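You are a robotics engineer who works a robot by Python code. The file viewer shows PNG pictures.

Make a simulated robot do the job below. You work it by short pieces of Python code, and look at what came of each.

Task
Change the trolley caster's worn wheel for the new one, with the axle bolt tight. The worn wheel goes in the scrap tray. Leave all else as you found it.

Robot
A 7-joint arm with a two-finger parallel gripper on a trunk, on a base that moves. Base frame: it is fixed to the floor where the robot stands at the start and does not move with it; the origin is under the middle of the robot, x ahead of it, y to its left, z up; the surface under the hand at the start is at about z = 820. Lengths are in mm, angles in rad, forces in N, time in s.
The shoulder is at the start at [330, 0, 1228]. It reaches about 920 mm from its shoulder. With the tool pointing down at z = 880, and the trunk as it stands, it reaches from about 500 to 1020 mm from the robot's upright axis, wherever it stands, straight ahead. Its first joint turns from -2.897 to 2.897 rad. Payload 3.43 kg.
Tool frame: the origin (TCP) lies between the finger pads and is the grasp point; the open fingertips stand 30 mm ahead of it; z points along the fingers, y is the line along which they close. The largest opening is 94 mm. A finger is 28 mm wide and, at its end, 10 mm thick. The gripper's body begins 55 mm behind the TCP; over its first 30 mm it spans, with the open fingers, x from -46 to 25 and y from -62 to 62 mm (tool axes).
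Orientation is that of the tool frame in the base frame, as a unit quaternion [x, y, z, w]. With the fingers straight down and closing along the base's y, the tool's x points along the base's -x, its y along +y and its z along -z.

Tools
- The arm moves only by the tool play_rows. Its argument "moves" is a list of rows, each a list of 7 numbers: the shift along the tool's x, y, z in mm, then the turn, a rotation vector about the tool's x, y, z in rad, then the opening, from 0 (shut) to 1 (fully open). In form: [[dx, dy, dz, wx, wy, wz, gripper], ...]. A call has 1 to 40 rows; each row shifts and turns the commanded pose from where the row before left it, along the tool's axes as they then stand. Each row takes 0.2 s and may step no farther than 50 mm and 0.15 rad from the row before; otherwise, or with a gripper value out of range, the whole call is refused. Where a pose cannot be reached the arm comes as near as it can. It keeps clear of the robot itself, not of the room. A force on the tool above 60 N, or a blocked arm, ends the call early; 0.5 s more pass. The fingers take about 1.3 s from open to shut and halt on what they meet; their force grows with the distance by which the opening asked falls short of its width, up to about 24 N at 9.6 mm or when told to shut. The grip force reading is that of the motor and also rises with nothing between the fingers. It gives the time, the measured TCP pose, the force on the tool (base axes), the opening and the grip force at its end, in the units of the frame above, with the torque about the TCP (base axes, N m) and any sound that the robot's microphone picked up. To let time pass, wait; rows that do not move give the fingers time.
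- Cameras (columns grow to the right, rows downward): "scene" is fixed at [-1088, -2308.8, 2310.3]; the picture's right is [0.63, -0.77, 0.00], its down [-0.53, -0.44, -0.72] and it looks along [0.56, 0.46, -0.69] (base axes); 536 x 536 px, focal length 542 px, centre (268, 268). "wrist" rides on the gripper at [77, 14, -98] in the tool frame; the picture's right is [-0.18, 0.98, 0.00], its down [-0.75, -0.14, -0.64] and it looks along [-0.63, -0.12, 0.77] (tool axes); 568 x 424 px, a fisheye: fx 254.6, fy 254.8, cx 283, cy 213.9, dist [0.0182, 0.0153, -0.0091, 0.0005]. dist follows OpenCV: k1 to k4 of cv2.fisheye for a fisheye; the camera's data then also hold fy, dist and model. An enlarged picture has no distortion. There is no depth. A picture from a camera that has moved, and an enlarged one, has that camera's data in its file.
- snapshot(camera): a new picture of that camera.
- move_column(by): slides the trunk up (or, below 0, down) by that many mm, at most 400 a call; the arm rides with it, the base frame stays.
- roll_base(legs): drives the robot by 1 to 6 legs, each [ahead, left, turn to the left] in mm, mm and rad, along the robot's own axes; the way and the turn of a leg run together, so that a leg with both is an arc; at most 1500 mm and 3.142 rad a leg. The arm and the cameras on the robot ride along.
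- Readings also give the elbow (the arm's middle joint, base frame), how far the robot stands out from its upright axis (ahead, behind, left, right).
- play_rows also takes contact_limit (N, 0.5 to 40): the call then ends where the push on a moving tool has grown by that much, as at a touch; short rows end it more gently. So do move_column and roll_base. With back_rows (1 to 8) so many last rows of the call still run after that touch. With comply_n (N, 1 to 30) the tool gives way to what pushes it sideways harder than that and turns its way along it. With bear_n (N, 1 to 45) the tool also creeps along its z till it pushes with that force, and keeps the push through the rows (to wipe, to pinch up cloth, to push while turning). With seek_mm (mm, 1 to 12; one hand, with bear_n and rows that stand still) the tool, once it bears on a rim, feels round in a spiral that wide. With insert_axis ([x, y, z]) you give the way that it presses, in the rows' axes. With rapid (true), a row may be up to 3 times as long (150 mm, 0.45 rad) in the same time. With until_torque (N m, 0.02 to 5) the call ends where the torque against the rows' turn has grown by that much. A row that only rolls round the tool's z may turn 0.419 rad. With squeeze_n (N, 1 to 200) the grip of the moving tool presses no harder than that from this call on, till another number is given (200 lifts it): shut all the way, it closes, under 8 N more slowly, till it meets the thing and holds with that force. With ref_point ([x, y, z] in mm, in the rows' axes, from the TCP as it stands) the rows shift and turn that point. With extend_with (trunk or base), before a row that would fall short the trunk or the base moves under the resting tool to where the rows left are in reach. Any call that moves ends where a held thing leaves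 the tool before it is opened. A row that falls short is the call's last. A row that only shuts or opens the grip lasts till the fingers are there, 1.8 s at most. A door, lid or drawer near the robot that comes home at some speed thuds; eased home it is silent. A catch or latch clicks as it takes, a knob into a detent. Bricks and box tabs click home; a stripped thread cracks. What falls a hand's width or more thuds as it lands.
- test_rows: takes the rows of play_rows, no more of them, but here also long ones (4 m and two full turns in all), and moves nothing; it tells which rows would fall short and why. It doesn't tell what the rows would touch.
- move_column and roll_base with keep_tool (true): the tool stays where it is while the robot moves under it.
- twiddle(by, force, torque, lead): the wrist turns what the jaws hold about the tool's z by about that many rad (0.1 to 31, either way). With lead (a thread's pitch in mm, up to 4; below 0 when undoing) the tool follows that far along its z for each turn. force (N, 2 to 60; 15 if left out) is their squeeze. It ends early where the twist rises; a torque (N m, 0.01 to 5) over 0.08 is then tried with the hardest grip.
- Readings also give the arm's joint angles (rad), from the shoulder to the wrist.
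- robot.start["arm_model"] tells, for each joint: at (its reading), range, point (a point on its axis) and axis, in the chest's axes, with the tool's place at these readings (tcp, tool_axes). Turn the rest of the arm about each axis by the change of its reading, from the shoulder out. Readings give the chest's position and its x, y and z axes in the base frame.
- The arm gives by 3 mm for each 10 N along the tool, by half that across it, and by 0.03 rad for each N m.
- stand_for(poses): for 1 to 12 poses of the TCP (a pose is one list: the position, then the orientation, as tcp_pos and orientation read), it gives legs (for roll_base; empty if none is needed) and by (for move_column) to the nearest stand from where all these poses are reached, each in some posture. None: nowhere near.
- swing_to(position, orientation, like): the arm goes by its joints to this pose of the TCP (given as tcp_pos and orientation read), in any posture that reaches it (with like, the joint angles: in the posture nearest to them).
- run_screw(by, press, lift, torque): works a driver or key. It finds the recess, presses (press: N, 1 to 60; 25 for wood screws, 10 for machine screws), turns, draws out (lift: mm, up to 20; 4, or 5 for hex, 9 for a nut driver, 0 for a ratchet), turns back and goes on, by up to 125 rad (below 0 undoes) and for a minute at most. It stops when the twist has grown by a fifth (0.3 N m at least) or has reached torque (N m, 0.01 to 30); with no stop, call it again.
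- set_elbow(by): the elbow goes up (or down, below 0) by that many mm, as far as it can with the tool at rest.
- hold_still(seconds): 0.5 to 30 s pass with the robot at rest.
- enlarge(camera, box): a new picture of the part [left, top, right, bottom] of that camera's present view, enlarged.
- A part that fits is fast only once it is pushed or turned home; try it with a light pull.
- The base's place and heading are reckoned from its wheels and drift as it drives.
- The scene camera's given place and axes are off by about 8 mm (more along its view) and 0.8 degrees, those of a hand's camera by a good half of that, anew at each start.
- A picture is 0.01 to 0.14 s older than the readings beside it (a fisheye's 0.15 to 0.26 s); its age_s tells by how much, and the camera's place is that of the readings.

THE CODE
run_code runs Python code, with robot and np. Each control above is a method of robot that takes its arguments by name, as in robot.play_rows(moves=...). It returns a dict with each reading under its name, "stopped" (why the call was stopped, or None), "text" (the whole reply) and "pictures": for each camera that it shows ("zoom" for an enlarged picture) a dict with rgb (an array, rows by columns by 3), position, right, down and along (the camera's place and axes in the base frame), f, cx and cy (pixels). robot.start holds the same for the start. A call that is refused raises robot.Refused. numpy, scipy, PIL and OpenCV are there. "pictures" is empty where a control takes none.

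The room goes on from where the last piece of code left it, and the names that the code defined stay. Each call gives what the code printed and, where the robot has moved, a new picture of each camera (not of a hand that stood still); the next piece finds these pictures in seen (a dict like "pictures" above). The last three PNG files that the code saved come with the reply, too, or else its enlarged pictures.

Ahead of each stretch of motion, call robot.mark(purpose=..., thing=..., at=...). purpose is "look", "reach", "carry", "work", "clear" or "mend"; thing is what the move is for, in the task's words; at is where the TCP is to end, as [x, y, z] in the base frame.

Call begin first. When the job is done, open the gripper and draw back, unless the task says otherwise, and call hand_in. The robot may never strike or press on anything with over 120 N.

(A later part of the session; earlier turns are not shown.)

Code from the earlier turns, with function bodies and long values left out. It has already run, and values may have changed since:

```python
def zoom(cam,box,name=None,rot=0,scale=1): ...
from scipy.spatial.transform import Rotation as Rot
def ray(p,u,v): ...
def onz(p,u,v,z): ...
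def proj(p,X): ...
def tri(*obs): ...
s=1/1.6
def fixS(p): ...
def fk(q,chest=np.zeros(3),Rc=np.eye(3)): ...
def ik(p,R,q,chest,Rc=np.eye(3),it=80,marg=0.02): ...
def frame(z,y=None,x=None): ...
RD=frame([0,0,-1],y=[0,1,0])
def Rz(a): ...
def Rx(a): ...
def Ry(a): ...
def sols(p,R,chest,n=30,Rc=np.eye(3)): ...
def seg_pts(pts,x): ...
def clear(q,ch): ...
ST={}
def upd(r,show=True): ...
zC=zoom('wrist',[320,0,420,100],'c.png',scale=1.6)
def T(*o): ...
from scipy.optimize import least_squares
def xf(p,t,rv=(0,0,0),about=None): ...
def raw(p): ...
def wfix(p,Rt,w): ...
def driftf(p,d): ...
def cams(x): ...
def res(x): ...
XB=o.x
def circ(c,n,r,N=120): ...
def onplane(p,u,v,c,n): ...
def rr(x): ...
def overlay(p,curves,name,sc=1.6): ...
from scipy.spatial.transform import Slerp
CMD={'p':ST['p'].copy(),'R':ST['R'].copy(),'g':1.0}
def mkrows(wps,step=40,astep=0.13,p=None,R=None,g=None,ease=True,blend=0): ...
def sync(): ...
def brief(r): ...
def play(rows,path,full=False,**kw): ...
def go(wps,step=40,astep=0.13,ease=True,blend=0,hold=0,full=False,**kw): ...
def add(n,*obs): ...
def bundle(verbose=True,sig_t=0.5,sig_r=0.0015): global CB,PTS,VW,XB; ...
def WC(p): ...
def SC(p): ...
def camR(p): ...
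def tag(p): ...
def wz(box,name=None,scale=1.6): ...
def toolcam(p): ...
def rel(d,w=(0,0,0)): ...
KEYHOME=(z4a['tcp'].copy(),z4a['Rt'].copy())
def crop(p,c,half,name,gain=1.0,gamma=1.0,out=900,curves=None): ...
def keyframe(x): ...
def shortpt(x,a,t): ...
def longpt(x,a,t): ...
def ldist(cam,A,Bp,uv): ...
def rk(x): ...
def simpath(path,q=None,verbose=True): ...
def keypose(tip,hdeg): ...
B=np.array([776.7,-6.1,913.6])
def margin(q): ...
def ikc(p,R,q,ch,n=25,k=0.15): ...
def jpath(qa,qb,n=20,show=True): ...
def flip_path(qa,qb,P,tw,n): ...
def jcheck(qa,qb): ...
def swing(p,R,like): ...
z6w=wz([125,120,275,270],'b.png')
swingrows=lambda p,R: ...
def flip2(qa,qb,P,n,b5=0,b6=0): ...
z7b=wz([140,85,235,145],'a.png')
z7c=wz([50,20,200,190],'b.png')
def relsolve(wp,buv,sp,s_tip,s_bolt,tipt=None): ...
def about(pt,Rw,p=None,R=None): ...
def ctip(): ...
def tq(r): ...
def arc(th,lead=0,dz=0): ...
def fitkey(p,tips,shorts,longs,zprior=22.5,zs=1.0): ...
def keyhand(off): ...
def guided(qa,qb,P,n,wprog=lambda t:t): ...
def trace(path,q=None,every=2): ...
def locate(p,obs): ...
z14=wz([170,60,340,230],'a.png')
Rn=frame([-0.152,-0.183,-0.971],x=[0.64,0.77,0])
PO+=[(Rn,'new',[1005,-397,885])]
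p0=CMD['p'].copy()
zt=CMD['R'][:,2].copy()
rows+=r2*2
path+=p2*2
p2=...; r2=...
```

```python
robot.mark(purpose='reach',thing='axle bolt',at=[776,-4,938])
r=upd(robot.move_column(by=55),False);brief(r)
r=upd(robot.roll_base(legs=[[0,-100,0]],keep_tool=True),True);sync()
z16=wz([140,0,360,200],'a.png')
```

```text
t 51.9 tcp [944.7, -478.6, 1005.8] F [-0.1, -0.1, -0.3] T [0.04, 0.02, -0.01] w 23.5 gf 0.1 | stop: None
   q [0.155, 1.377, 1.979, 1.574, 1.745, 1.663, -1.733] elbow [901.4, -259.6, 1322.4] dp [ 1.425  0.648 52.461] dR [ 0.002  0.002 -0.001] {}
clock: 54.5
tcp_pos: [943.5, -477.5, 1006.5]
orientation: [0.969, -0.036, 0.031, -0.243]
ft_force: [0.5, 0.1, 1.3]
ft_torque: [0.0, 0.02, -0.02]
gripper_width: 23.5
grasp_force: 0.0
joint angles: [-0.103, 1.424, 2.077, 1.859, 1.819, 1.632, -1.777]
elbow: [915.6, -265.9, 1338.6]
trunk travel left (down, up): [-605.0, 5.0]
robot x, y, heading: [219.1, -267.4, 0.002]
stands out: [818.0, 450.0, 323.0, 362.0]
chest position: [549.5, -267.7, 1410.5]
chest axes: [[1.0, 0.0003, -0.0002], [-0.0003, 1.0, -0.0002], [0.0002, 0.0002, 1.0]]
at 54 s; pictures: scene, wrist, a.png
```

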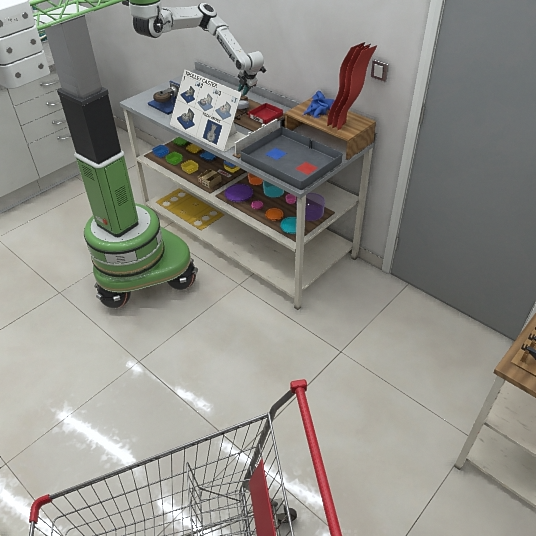

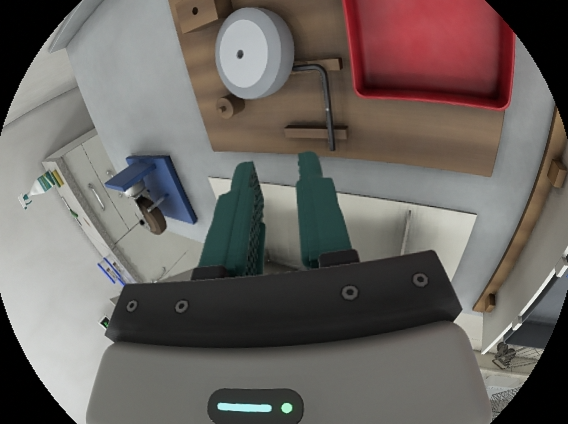

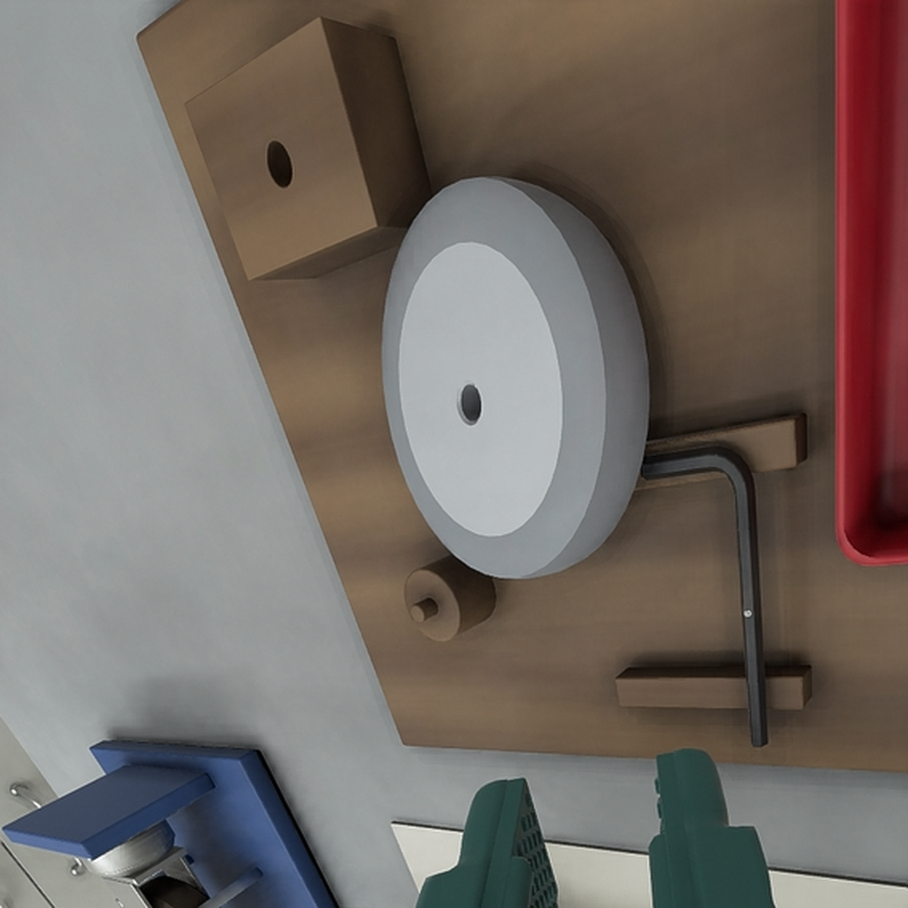

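```python
def locate(p,obs,st=3,sr=0.003,off=None):
    c=wfix(p,p['Rt'],XB[6:12]);off=np.zeros(3) if off is None else off
    def f(x):
        cc=xf(c,x[:3],x[3:],about=p['tcp'])
        return np.r_[np.concatenate([(proj(cc,PTS[n] if isinstance(n,str) else n)*1.6-[u,v])/2.0 for n,u,v in obs]),(x[:3]-off)/st,x[3:]/sr]
    o=least_squares(f,np.zeros(6));print('pose error',o.x[:3],o.x[3:]*1000,'res',o.fun[:-6].round(1));return p['tcp']+o.x[:3],Rot.from_rotvec(o.x[3:]).as_matrix()@p['Rt']
pt,Rt=locate(z16,[('hole',279,164),('blk1',377,227),('blk2',320,16),('blk3',249,280),('blk4',185,103),('new',469,404),('peg',417,610),('r2a',798,466),('r2b',795,418),('r1a',803,709),('r1b',803,676),('r1d',616,678),('r1c',620,706),('baseBR',238,757),('uprR',72,843),('uprL',3,828)],st=np.array([12,12,2]),sr=np.array([.003,.003,.01]))
OFF=pt-z16['tcp'];print('map = odometry +',OFF,ST['p']-z16['tcp'])
```

```text
pose error [ 0.004 -1.325 -1.301] [-2.593 -1.363  1.985] res [ 0.2 -0.9 -0.2 -0.9  0.2  1.3 -0.2 -1.  -0.2 -0.7 -0.3  0.1 -0.   1.3 -1.  -0.   0.3  0.5  0.1 -0.5 -0.2  0.4 -0.1 -0.2  0.2  0.2  0.2  0.9  3.5 -0.1 -1.6
 -0.3]
map = odometry + [ 0.004 -1.325 -1.301] [ 0.46  -2.723 -0.315]
at 54 s; pictures: none, as the robot has not moved
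```

```python
RB=Rz(np.radians(150))@RD
Rm=Slerp([0,1],Rot.from_matrix([CMD['R'],RB]))
pB=np.array([776.5,-3.5,985])
wps=[([950,-300,1030],Rm(0.35).as_matrix(),0.25),([915,-90,1040],Rm(0.7).as_matrix(),0.25),(pB+[8,0,35],RB,0.25),(pB,RB,0.25,25)]
rows,path=mkrows(wps,step=45,blend=1.5);trace(path);t=robot.test_rows(moves=rows)['text'];print(t)
if t.startswith('every'):
    r=play(rows,path)
    z17=wz([200,60,380,240],'a.png');s17=zoom('scene',[145,68,185,108],'b.png',scale=1.6)
```

```text
[ 944. -457. 1009.] [ 0.08  0.45 -0.89] [-0.16  1.44  2.09  1.92  1.84  1.61 -1.75] 178 102 975
[ 947. -373. 1020.] [ 0.08  0.38 -0.92] [-0.42  1.51  2.15  2.11  1.95  1.51 -1.63] 187 95 987
[ 945. -290. 1029.] [ 0.08  0.3  -0.95] [-0.67  1.59  2.21  2.23  2.04  1.38 -1.44] 192 88 996
[ 934. -207. 1034.] [ 0.07  0.23 -0.97] [-0.91  1.66  2.27  2.3   2.11  1.23 -1.23] 190 70 1002
[ 917. -127. 1037.] [ 0.05  0.17 -0.98] [-1.12  1.74  2.32  2.3   2.12  1.06 -0.97] 186 47 1005
[ 872.  -64. 1033.] [ 0.03  0.1  -0.99] [-1.31  1.8   2.39  2.32  2.12  0.9  -0.72] 196 84 1002
[ 811.  -22. 1019.] [ 0.01  0.02 -1.  ] [-1.46  1.84  2.5   2.33  2.13  0.75 -0.5 ] 217 103 989
[778.  -4. 993.] [ 0. -0. -1.] [-1.55  1.78  2.55  2.3   2.18  0.74 -0.39] 221 115 963
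[776.  -4. 985.] [ 0. -0. -1.] [-1.56  1.75  2.55  2.29  2.2   0.75 -0.39] 218 115 955
every row is in reach
t 58.6 tcp [775.1, -5.2, 985.5] F [0.3, 0.1, 0.4] T [-0.01, 0.0, 0.01] w 23.5 gf 0.0 | stop: None
   q [-1.819, 1.473, 2.285, 2.299, 2.166, 1.14, -0.131] elbow [486.7, 94.5, 1349.1] dp [-1.4 -1.7  0.5] dR [ 0.007  0.002 -0.   ] {}
at 59 s; pictures: scene, wrist, a.png, b.png
```

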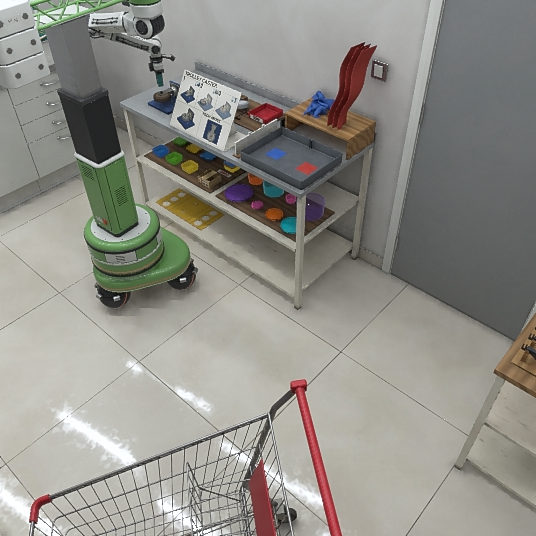

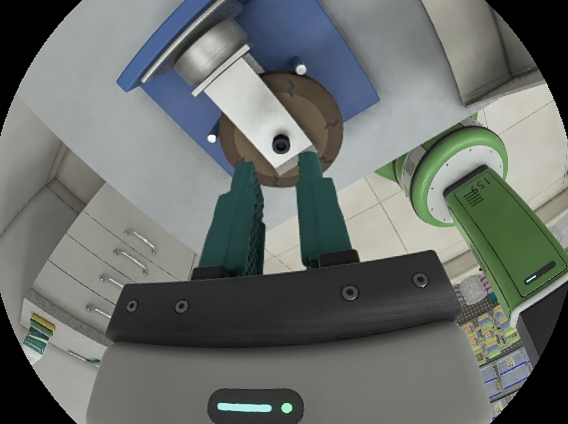

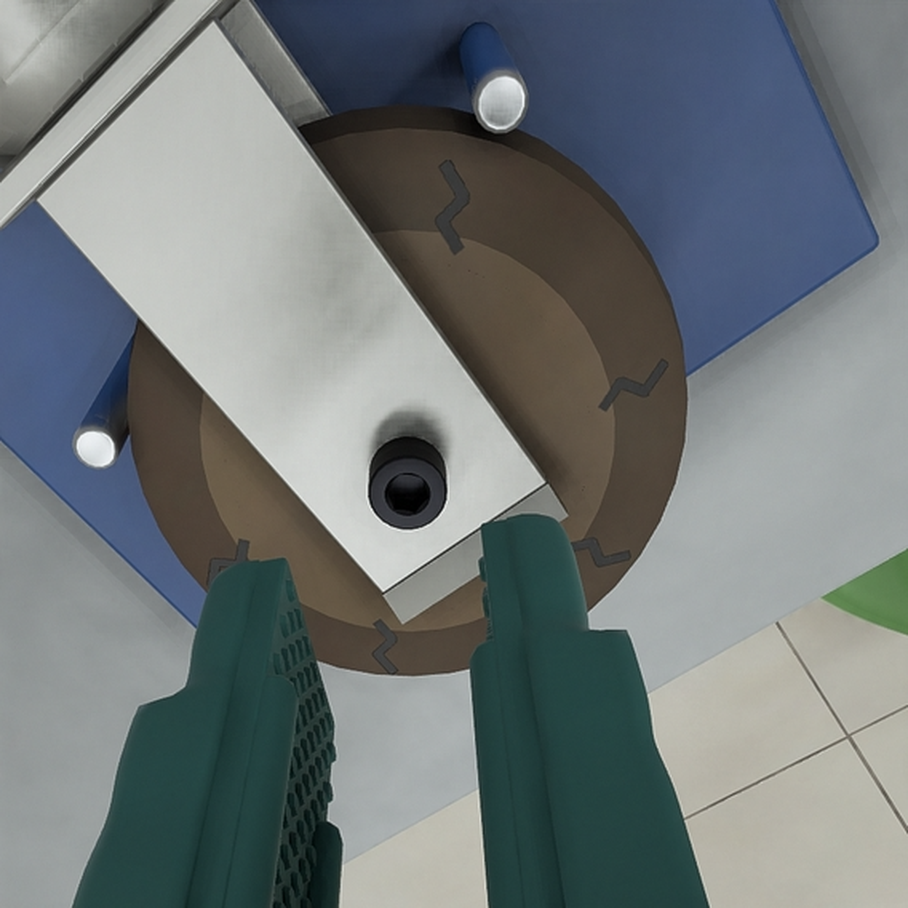

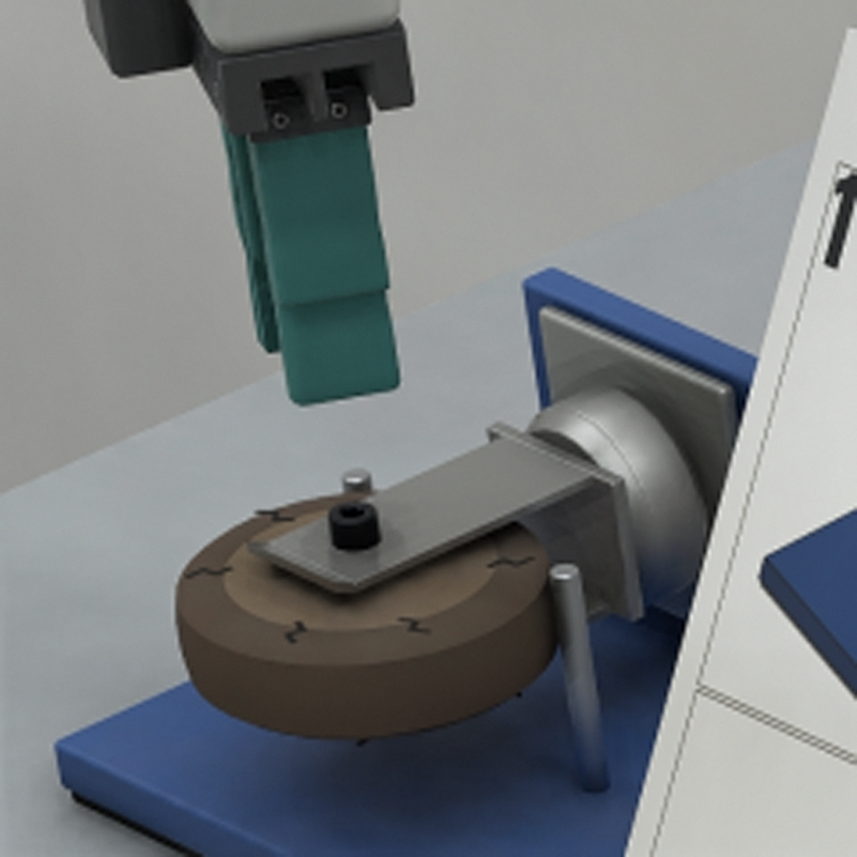

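```python
add('bolt',(z17,407,493));add('pinR',(z17,501,103));add('pinL',(z17,95,447));add('forkR',(z17,545,482));add('forkL',(z17,382,594));add('forkBR',(z17,215,20));add('forkBL',(z17,37,202));add('baseFR',(z17,878,243))
add('lipR',(z17,568,518),(z7b,508,642),(zC,463,127));add('lipL',(z17,403,623),(z7b,197,816),(zC,610,102))
add('pinL',(z7c,471,683));add('forkBL',(z7c,483,498))
add('hole',(z6w,289,224),(z16,279,164));add('new',(z6w,634,464),(z16,469,404));add('blk1',(z6w,464,292),(z16,377,227));add('blk2',(z6w,411,109),(z16,320,16));add('blk3',(z6w,159,349),(z16,249,280));add('blk4',(z6w,98,153),(z16,185,103));add('peg',(z6w,463,797),(z16,417,610))
add('r2a',(z16,798,466));add('r2b',(z16,795,418));add('r1a',(z16,803,709));add('r1b',(z16,803,676));add('r1d',(z16,616,678))
bundle(True,sig_t=1.2,sig_r=0.002)
c=WC(z17);e=VW[tuple(np.round(z17['position'],1))];Rt=Rot.from_rotvec(e[3:]).as_matrix()@z17['Rt'];pt=z17['tcp']+e[:3]
print('tool true',pt,'bolt in tool',Rt.T@(PTS['bolt']-pt),'tool z',Rt[:,2])
```

```text
cost 34.091814710266576 310 scene [ 6.638 20.381  5.099  0.001  0.012 -0.009] wrist [1.004 0.033 0.358] [-6.586 -0.804 -5.35 ] drift [ 7.464 -6.823 -0.     0.774]
(np.float64(798.2), np.float64(-182.1), np.float64(1360.6)) [-0.584  0.48   2.917] [ 0.35   0.828 -0.479]
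(np.float64(1013.6), np.float64(-564.2), np.float64(1029.6)) [-0.555  1.787  0.338] [-1.459 -1.487 -1.13 ]
(np.float64(813.8), np.float64(88.6), np.float64(1073.2)) [-0.18  -0.777  0.34 ] [-1.105  0.017 -0.973]
(np.float64(835.0), np.float64(-55.3), np.float64(1083.2)) [ 0.399  0.147 -0.199] [ 0.193  0.355 -0.387]
(np.float64(1014.9), np.float64(-329.9), np.float64(1157.3)) [ 0.22  -0.979 -0.333] [-0.211 -0.196 -0.457]
(np.float64(1011.2), np.float64(-540.6), np.float64(1089.1)) [-0.307 -0.799 -0.218] [-0.398 -0.017  0.24 ]
(np.float64(1014.0), np.float64(-527.9), np.float64(967.7)) [-0.709 -0.064  1.141] [0.141 0.096 0.289]
bolt [776.488  -4.253 913.657] [1.7, 0.7, 1.5, 0.6, 0.2, 0.8]
pinR [808.003 -49.025 898.53 ] [1.1, 1.0, 2.4, 4.7, 1.7, 0.8]
pinL [812.908  36.824 897.628] [0.9, 1.2, 0.5, 1.5, 0.5]
baseFR [727.363 -91.46  836.909] [2.5, 3.7, 2.6, 1.2, 2.3]
baseFL [737.77   88.128 835.16 ] [1.5, 4.4]
baseBR [ 895.091 -100.82   837.425] [1.5, 1.2, 0.8]
forkR [759.737 -21.141 905.871] [1.2, 1.0, 0.6, 0.6]
forkL [761.61   14.862 905.681] [1.5, 0.1, 0.8, 0.3]
forkBR [841.482 -25.977 905.563] [1.1, 1.1, 0.3, 0.3]
forkBL [843.581  10.184 905.297] [0.7, 0.6, 1.7, 1.0]
uprR [886.565 -60.59  927.469] [1.3, 3.1, 1.0]
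uprL [891.766  38.471 926.948] [3.0, 6.4, 1.3, 3.1]
cr1 [761.429 -47.278 899.101] [0.4, 0.3]
cr2 [781.038  41.337 899.094] [0.4, 0.5]
new [1023.664 -374.94   871.225] [0.4, 0.9, 0.2, 0.9, 0.4]
hole [1091.328 -325.867  862.379] [0.2, 0.1, 0.9, 0.7, 0.7]
six [ 947.966 -435.055  851.005] [1.1, 2.3, 1.1, 1.5]
r1a [ 914.071 -459.538  844.204] [0.5, 4.2, 2.3, 1.4]
r1b [ 925.083 -460.265  844.042] [0.5, 0.2, 0.3, 0.6]
blk1 [1069.755 -353.911  862.341] [1.5, 1.3, 1.0, 0.6, 0.8]
blk2 [1109.019 -356.452  862.445] [0.2, 1.7, 0.5, 0.6]
r1c [ 918.135 -386.227  844.261] [0.9, 1.1]
r1d [ 929.525 -386.934  843.99 ] [0.3, 0.5, 0.6, 0.8]
r2a [ 986.997 -463.898  844.936] [4.3, 1.1, 1.2, 1.3]
r2b [ 998.281 -464.471  844.552] [0.5, 0.2, 1.0]
blk3 [1073.517 -295.128  861.796] [1.9, 1.1, 0.8, 0.7]
blk4 [1112.723 -297.598  861.814] [1.6, 0.8, 1.0, 0.5]
peg [ 967.607 -318.33   865.277] [1.3, 1.6, 1.5, 2.6]
lipR [753.172 -20.959 908.22 ] [1.8, 0.1, 1.7]
lipL [755.245  15.046 907.878] [0.3, 0.7, 1.9]
tool true [776.328  -3.148 985.25 ] bolt in tool [ 1.19   1.084 71.584] tool z [-0.005  0.006 -1.   ]
at 59 s; pictures: none, as the robot has not moved
```

```python
p0=CMD['p']+CMD['R']@[1.2,1.1,0]
Rc=Rot.from_rotvec([-0.004,-0.002,0]).as_matrix()@CMD['R']
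r=go([(p0+[0,0,-36],Rc,0.235,15),(p0+[0,0,-46],Rc,0.235,4)],hold=1)
z18=wz([225,115,335,225],'a.png');s18=zoom('scene',[150,80,175,105],'b.png',scale=1.6)
```

```text
t 60.4 tcp [776.5, -4.5, 937.2] F [1.4, -0.9, -0.5] T [0.03, 0.0, 0.0] w 22.6 gf 0.0 | stop: None
   q [-1.801, 1.388, 2.351, 2.194, 2.238, 1.093, -0.11] elbow [494.2, 89.5, 1315.3] dp [-0.489  0.553 -1.8  ] dR [-0.002  0.002 -0.   ] {}
at 60 s; pictures: scene, wrist, a.png, b.png
```

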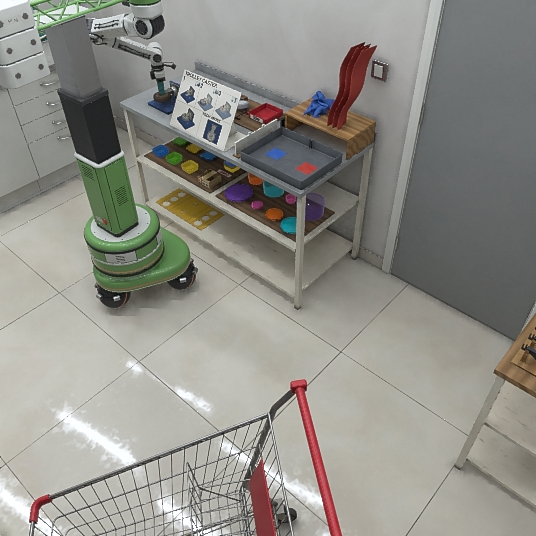

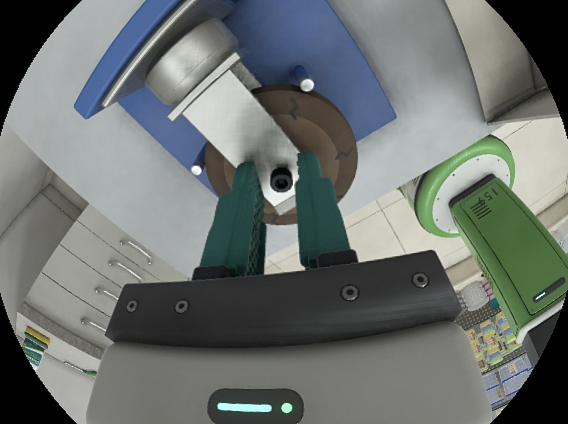

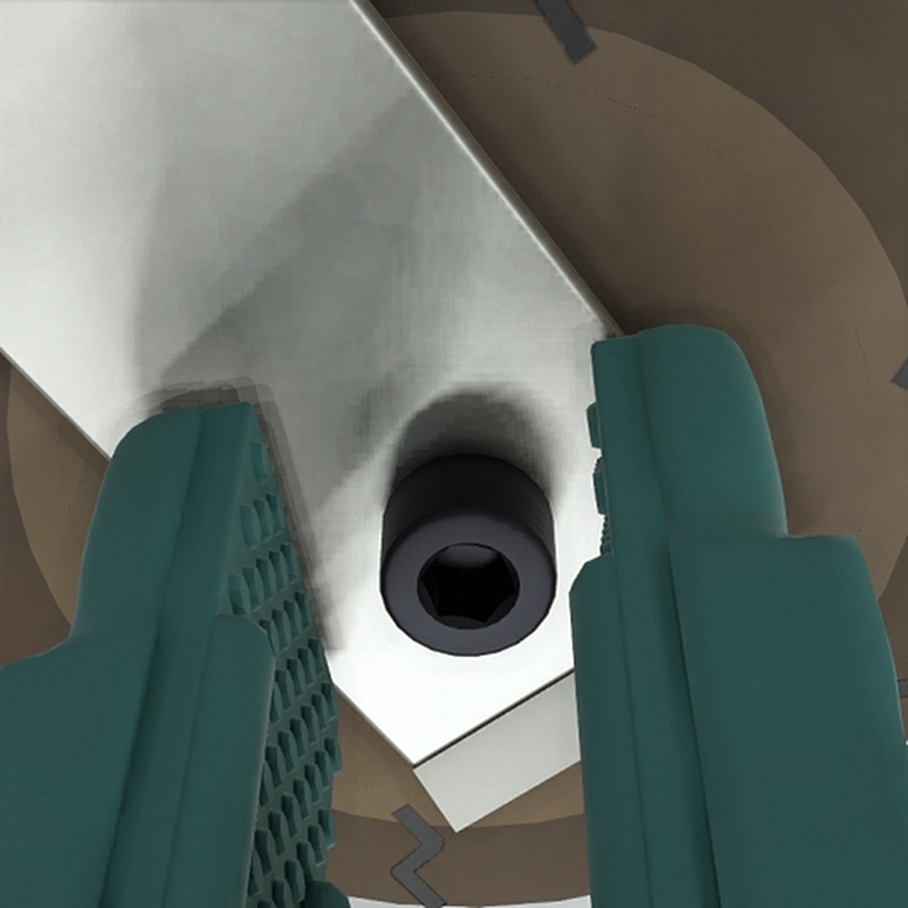

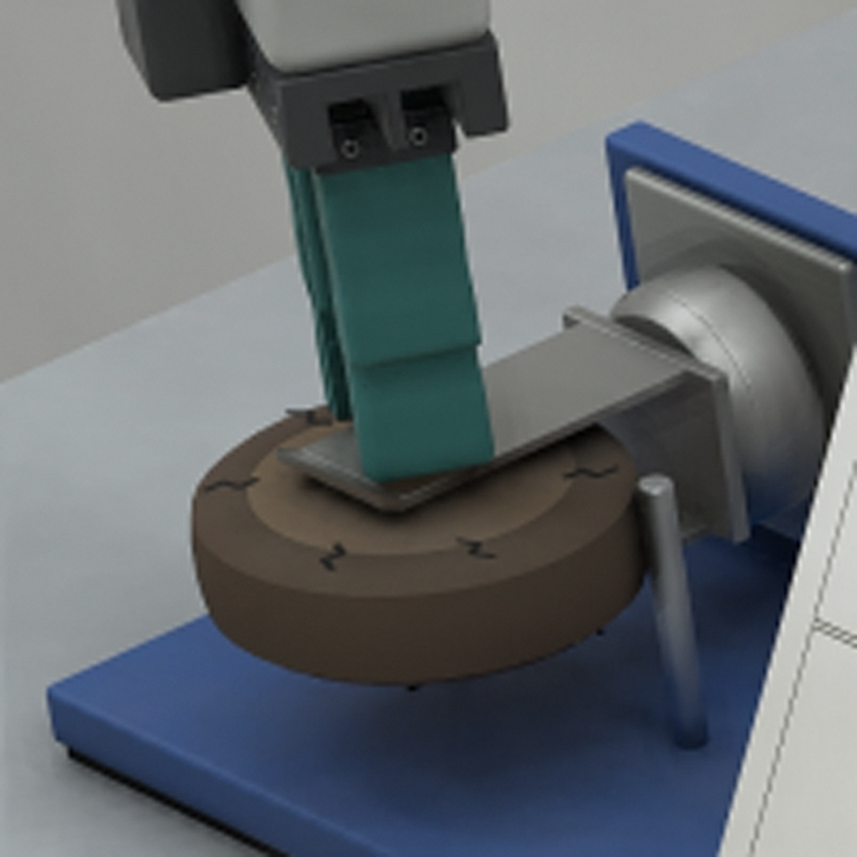

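```python
z18w=wz([160,45,400,235],'a.png')
def conv(p,q,u,v):
    """pixel (1.6 scale) of picture p -> same ray in picture q"""
    o,d=ray(p,u*s,v*s);return proj(q,o+d*100)*1.6
print(conv(z18,z18w,469,586),conv(z18,z18w,413,767),conv(z18,z18w,456,832))
```

```text
[463.591 651.263] [442.014 721.025] [458.587 746.079]
at 60 s; pictures: a.png
```

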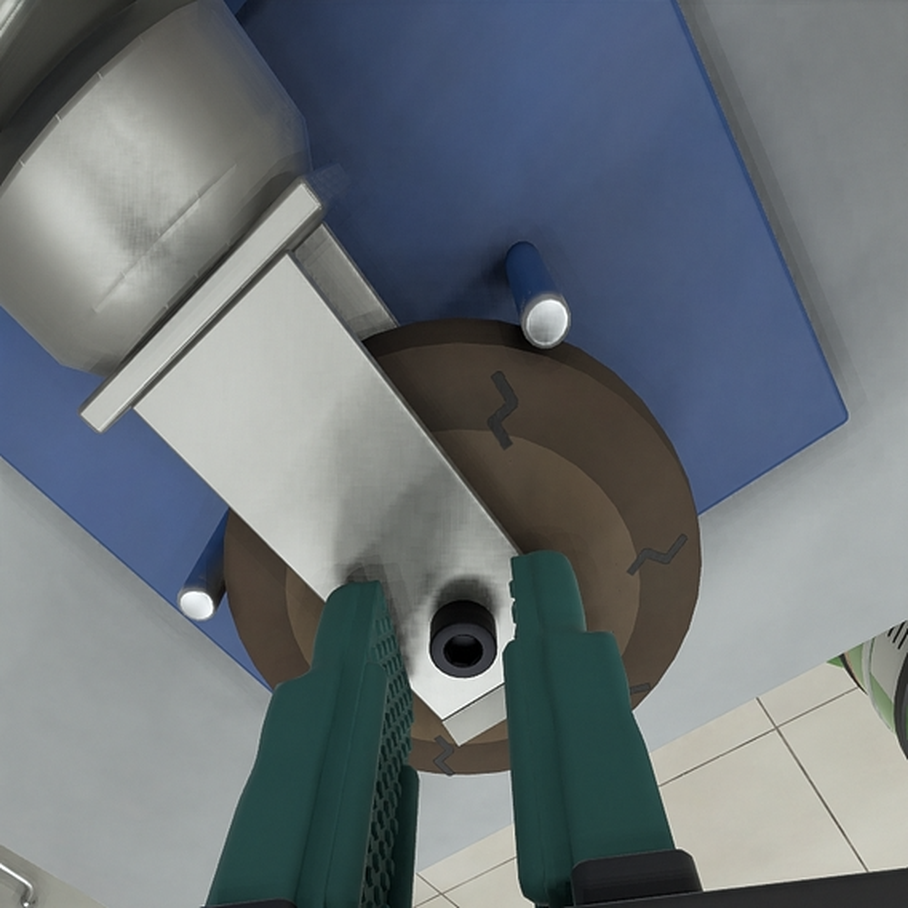

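```python
pt,Rt=locate(z18w,[('bolt',463.6,651.3),('forkL',442,721),('lipL',458.6,746),('pinR',546,322),('pinL',196,604),('forkBR',288,253),('forkBL',133,409),('baseFR',847,419)])
print(pt,ST['p'],'bolt in tool',Rt.T@(PTS['bolt']-pt),'lip',Rt.T@(PTS['lipL']-pt),Rt[:,2])
tc=toolcam(z18)
for y in (-12.8,12.8):print(proj(tc,[14,y,30])*1.6)
```

```text
pose error [ 1.105  0.188 -0.072] [-0.665  0.712 -0.344] res [-0.  -0.7 -0.4  0.2  0.4 -0.4  0.2  0.6  0.6  0.  -0.3 -0.1 -0.6 -0.   0.3  0.5]
[777.846  -3.903 939.018] [776.5  -4.5 937.2] bolt in tool [-1.016  0.88  25.365] lip [-29.059  -5.267  31.103] [-0.002 -0.004 -1.   ]
[242.604 402.906]
[596.089 342.558]
at 60 s; pictures: none, as the robot has not moved
```

```python
robot.mark(purpose='work',thing='axle bolt',at=[776.5,-4.3,945])
p,R=rel([-0.8,0.7,0])
r=go([(p,R,0.19)],ease=False)
r=upd(robot.twiddle(by=-12.6,force=15,lead=-1.25),True);sync()
z19=wz([225,115,335,225],'a.png');s19=zoom('scene',[150,80,175,105],'b.png',scale=1.6)
```

```text
t 61.3 tcp [776.3, -4.8, 938.7] F [-0.1, 0.2, 0.2] T [0.02, 0.04, -0.01] w 17.8 gf 0.1 | stop: None
   q [-1.803, 1.389, 2.353, 2.197, 2.238, 1.094, -0.11] elbow [494.2, 89.5, 1315.3] dp [ 0.354  0.459 -0.299] dR [-0.002  0.002 -0.   ] {}
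clock: 108.6
tcp_pos: [775.0, -3.7, 941.4]
orientation: [0.239, 0.971, -0.001, -0.002]
ft_force: [1.1, -0.1, 0.0]
mean force: [-0.06, -0.12, 0.13]
ft_torque: [-0.02, 0.04, 0.0]
gripper_width: 20.0
grasp_force: 0.1
joint angles: [-2.161, 0.798, 2.059, 2.171, 2.449, 1.691, -2.817]
elbow: [436.3, -42.2, 1137.5]
trunk travel left (down, up): [-604.0, 6.0]
robot x, y, heading: [219.1, -267.4, 0.002]
stands out: [604.0, 450.0, 338.0, 325.0]
chest position: [550.2, -268.4, 1407.4]
chest axes: [[1.0, 0.0001, -0.0001], [-0.0001, 1.0, -0.0001], [0.0001, 0.0001, 1.0]]
fingers rolled: -12.601
strokes: 5
at 109 s; pictures: scene, wrist, a.png, b.png
```

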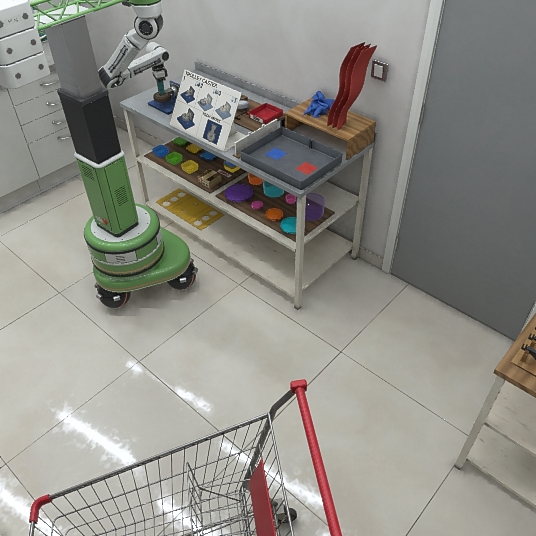

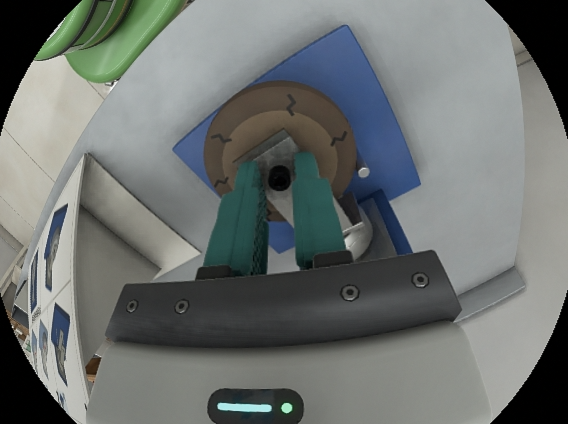

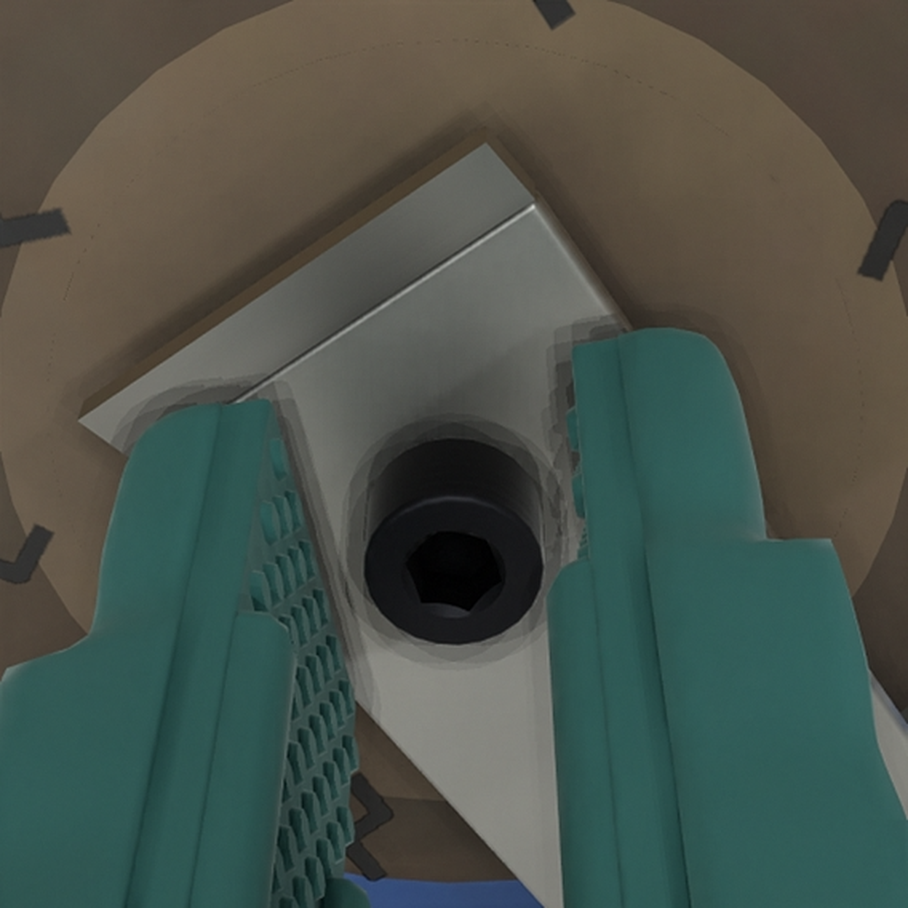

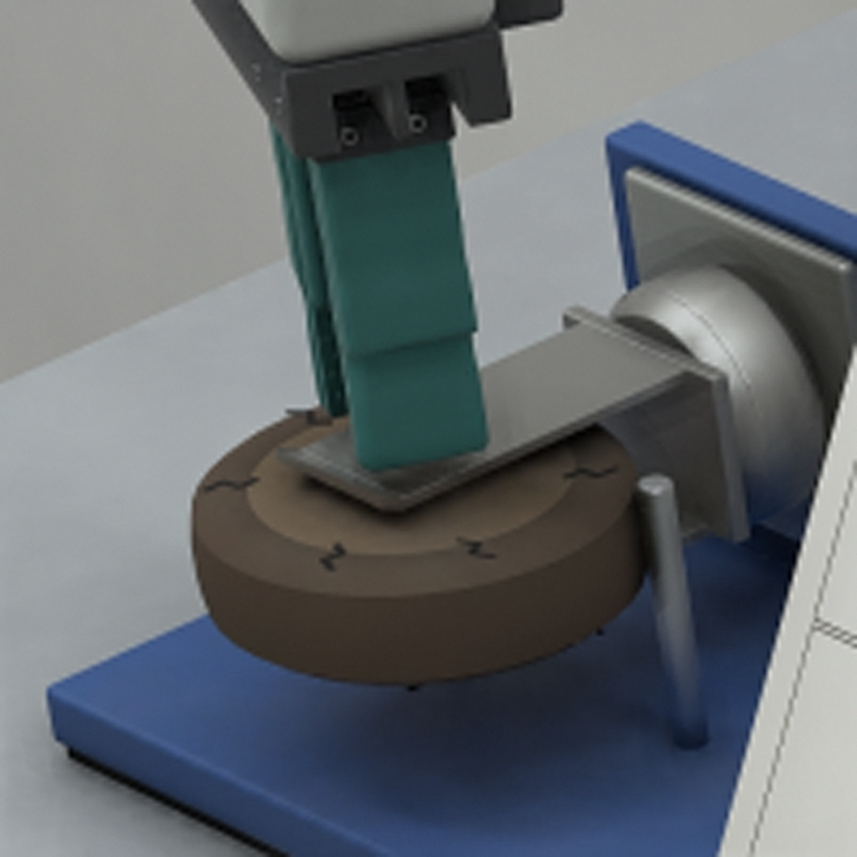

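```python
r=go([(CMD['p']+[0.3,0,-2.3],None,0.213)],ease=False)
r=upd(robot.twiddle(by=-31,force=15,lead=-1.25),True);sync()
z20=wz([225,115,335,225],'a.png');s20=zoom('scene',[150,80,175,105],'b.png',scale=1.6)
```

```text
t 109.3 tcp [776.4, -3.4, 939.1] F [0.0, -0.5, -0.4] T [-0.01, 0.01, -0.03] w 20.0 gf 0.1 | stop: None
   q [-2.161, 0.798, 2.061, 2.166, 2.452, 1.686, -2.815] elbow [436.3, -42.2, 1137.5] dp [1.1 0.3 0. ] dR [0. 0. 0.] {}
clock: 176.0
tcp_pos: [776.1, -2.9, 948.6]
orientation: [0.06, 0.998, -0.006, 0.003]
ft_force: [0.2, 0.2, 0.4]
ft_torque: [0.01, 0.02, 0.01]
gripper_width: 11.9
grasp_force: 14.1
joint angles: [-2.251, 0.614, 1.986, 2.168, 2.55, 1.836, -3.012]
elbow: [450.7, -93.8, 1096.9]
trunk travel left (down, up): [-603.0, 7.0]
robot x, y, heading: [219.1, -267.4, 0.002]
stands out: [603.0, 450.0, 323.0, 325.0]
chest position: [550.2, -268.4, 1406.9]
chest axes: [[1.0, 0.0001, -0.0001], [-0.0001, 1.0, -0.0001], [0.0001, 0.0001, 1.0]]
fingers rolled: -16.057
strokes: 6
stopped: it has come off its thread and is still held
at 176 s; pictures: scene, wrist, a.png, b.png
```

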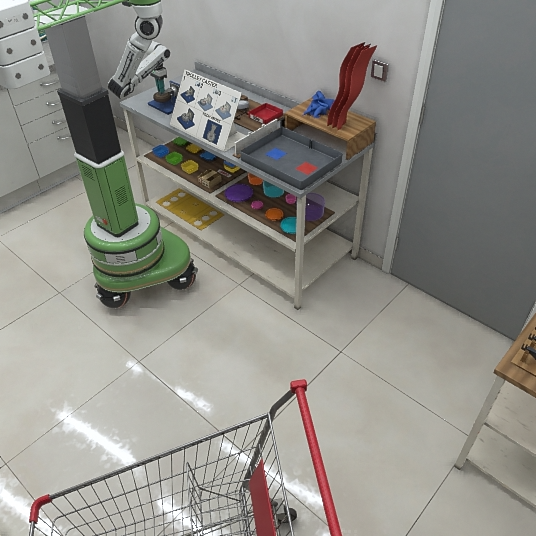

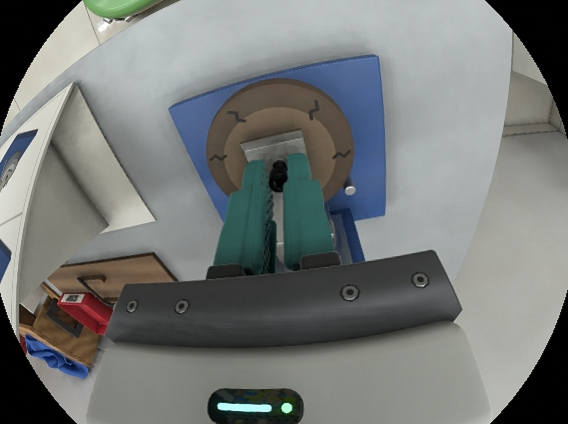

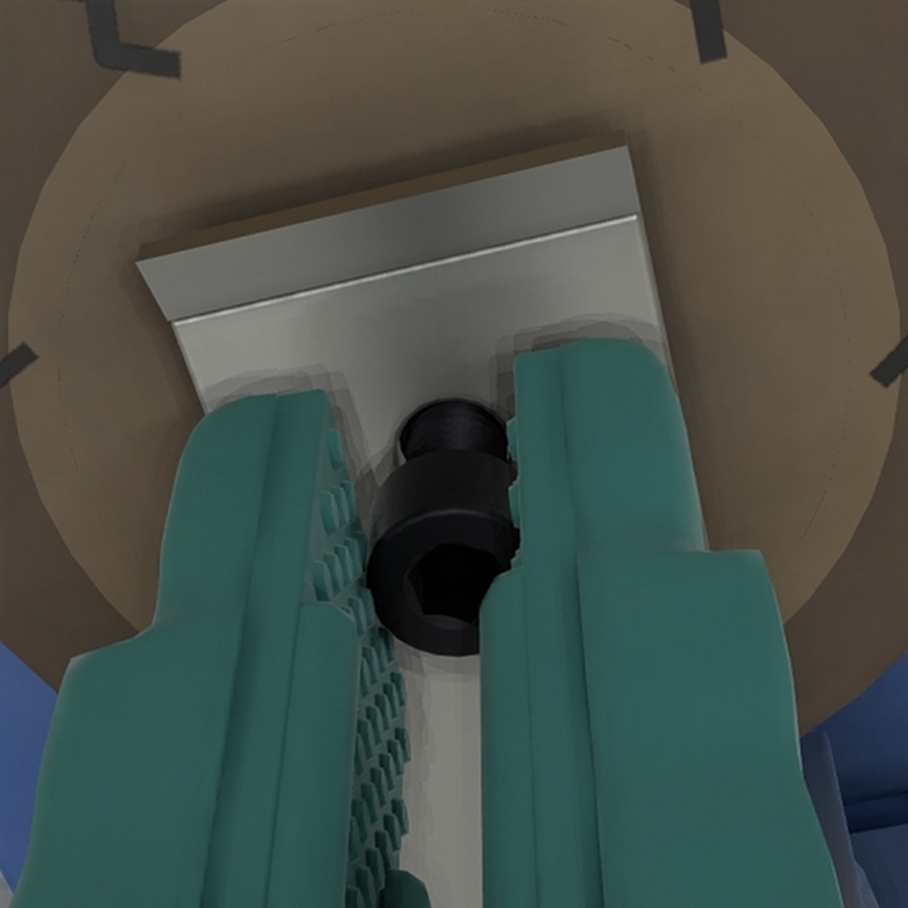

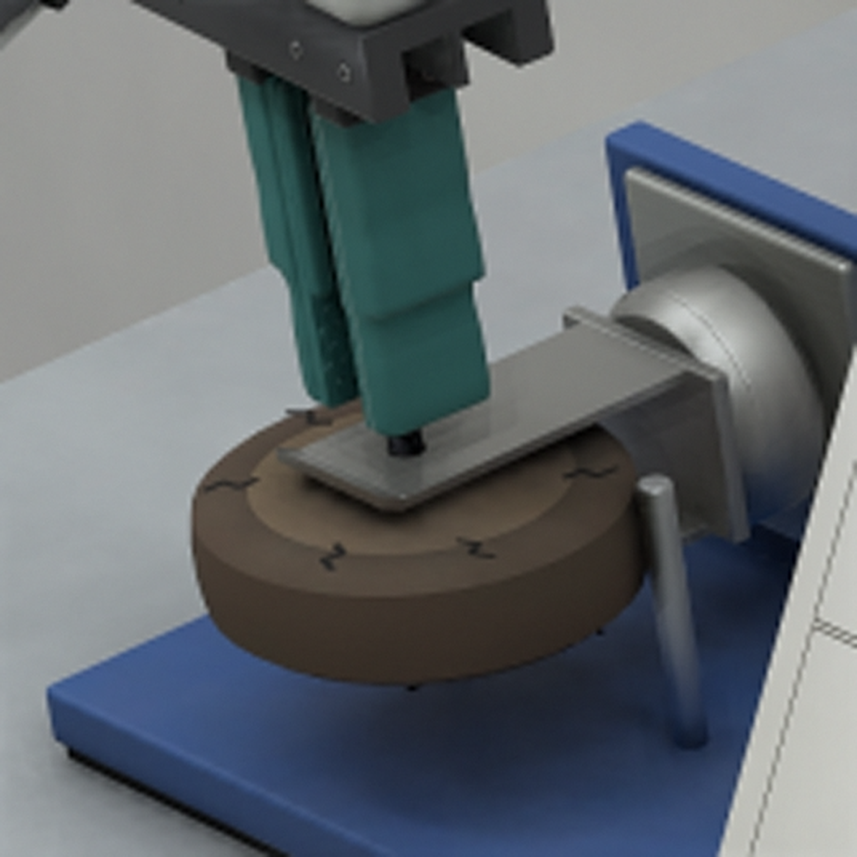

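```python
CMD['g']=0.0
robot.mark(purpose='carry',thing='axle bolt',at=[1091,-326,905])
def yawof(R):return np.degrees(np.arctan2(-R[1,0],-R[0,0]))%360
print(yawof(CMD['R']))
p0=CMD['p'].copy();R0_=CMD['R'].copy()
r=go([(p0+[0,0,20],Rz(-0.1)@R0_,0,5),(p0+[0,0,46],Rz(-0.3)@R0_,0,5)],ease=False,contact_limit=8)
z21=wz([215,85,345,215],'a.png');s21=zoom('scene',[145,68,185,108],'b.png',scale=1.6)
```

```text
353.1212442204734
t 178.6 tcp [772.5, -4.6, 993.3] F [-0.4, 0.2, -0.6] T [0.01, 0.01, 0.01] w 11.7 gf 23.7 | stop: None
   q [-2.182, 0.717, 1.916, 2.283, 2.421, 1.899, -2.831] elbow [444.3, -56.3, 1119.9] dp [-3.6 -1.7 -1.3] dR [ 0.005  0.001 -0.001] {}
at 179 s; pictures: scene, wrist, a.png, b.png
```

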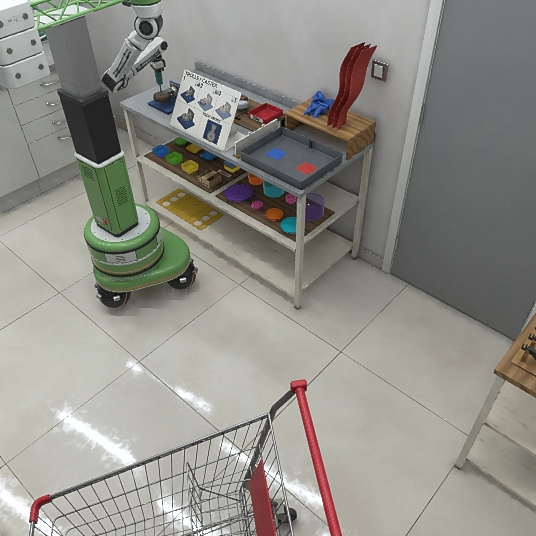

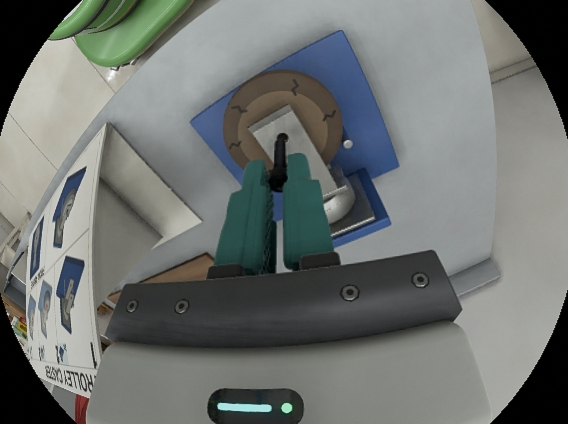

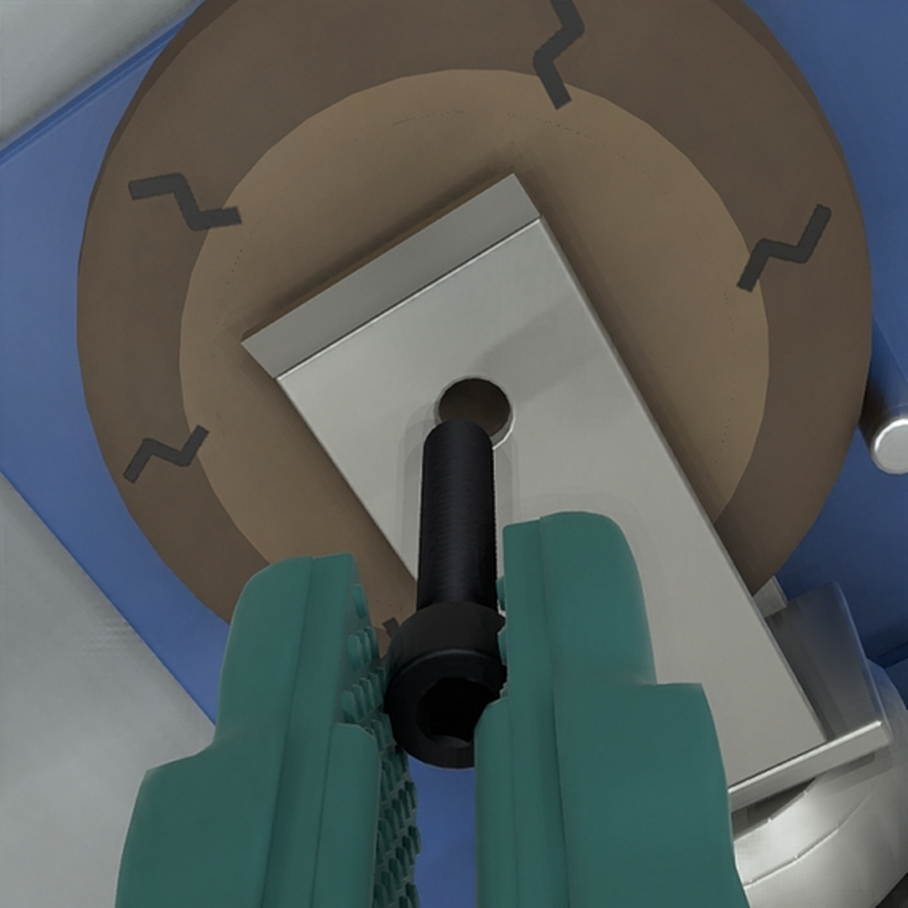

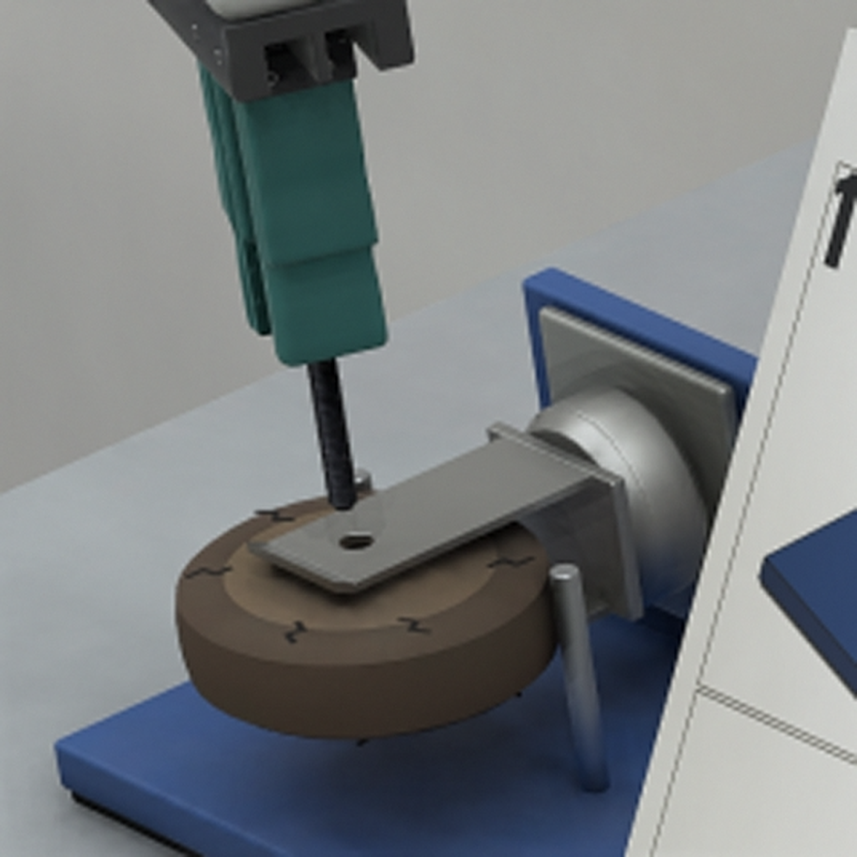

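```python
HOLE=np.array([776.5,-4.25,905.7]);PTS['fhole']=HOLE
pt,Rt=locate(z21,[('fhole',475,413),('forkL',540,217),('forkR',277,378),('lipL',513,174),('lipR',242,343),('pinL',896,446),('forkBL',825,741)])
c=toolcam(z21);cs=SC(s21)
def f(X):
    W=pt+Rt@X
    return np.r_[(proj(c,X)*1.6-[458,450])/2,((proj(cs,W)-proj(cs,HOLE))*1.6-[341-355,503-541])/1.5]
o=least_squares(f,[0,0,75]);BT=o.x;print('tip in tool',BT,o.fun,'world',pt+Rt@BT)
def headfit(c,uv,wpx):
    def f(X):
        a=np.array([proj(c,P)*1.6 for P in circ(X,[0,0,1],6.5,40)])
        return np.r_[proj(c,X)*1.6-uv,(a[:,0].max()-a[:,0].min()-wpx)/2,(X[1]-0.3)/0.3,(X[2]-23)/2]
    return least_squares(f,[0,0,23]).x
BH=headfit(toolcam(z20),(455,581),178);print('head',BH,'axis',(BT-BH)/np.linalg.norm(BT-BH),np.linalg.norm(BT-BH))
sync()
RBk=Rz(np.radians(200))@RD
pBk=PTS['hole']+[0,0,15]-RBk@BT
y0=yawof(CMD['R']);Yw=lambda y:Rz(np.radians(y))@RD
wps=[(CMD['p']+[25,0,40],Yw(y0-20),0,30),([950,-40,1045],Yw(275),0),([1050,-220,1020],Yw(230),0),(pBk+[-3,3,35],RBk,0),(pBk,RBk,0,20)]
rows,path=mkrows(wps,step=45,blend=1.5);trace(path);t=robot.test_rows(moves=rows)['text'];print(t)
```

```text
pose error [ 3.176 -0.239  1.555] [-0.247  1.7    6.5  ] res [-0.7  1.3  0.2  0.7  0.5  1.2 -1.1 -0.3 -0.1 -0.5  1.2 -1.2  0.3 -1.3]
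tip in tool [ 1.579  0.342 76.678] [-0.156 -1.306  1.935 -1.309] world [774.307  -4.93  917.865]
head [ 0.542  0.154 23.415] axis [0.019 0.004 1.   ] 53.273067572033796
[ 777.   -5. 1001.] [ 0.   -0.01 -1.  ] [-2.15  0.73  1.9   2.29  2.4   1.91 -2.8 ] 223 111 970
[ 801.   -7. 1025.] [-0. -0. -1.] [-2.02  0.8   1.81  2.3   2.31  1.92 -2.65] 230 109 995
[ 844.  -15. 1037.] [ 0.  0. -1.] [-1.84  0.85  1.73  2.25  2.24  1.9  -2.51] 228 105 1007
[ 898.  -28. 1041.] [ 0.  0. -1.] [-1.64  0.92  1.66  2.14  2.18  1.84 -2.35] 224 113 1011
[ 947.  -52. 1042.] [ 0.  0. -1.] [-1.47  0.97  1.63  2.05  2.14  1.79 -2.18] 220 124 1012
[ 983. -100. 1037.] [ 0.  0. -1.] [-1.31  1.    1.64  2.    2.12  1.74 -2.05] 201 124 1007
[1016. -158. 1029.] [ 0.  0. -1.] [-1.15  1.02  1.65  1.94  2.11  1.7  -1.92] 182 137 999
[1045. -214. 1019.] [ 0.  0. -1.] [-0.98  1.05  1.65  1.85  2.09  1.64 -1.77] 170 165 989
[1066. -266. 1006.] [ 0.  0. -1.] [-0.83  1.07  1.66  1.76  2.08  1.58 -1.59] 163 192 976
[1082. -309.  987.] [ 0.  0. -1.] [-0.7   1.08  1.69  1.66  2.07  1.51 -1.38] 160 216 957
[1089. -326.  961.] [ 0.  0. -1.] [-0.64  1.06  1.7   1.57  2.08  1.46 -1.34] 148 225 931
[1090. -326.  954.] [ 0.  0. -1.] [-0.63  1.05  1.71  1.55  2.09  1.44 -1.34] 145 226 924
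every row is in reach
at 179 s; pictures: scene, wrist
```

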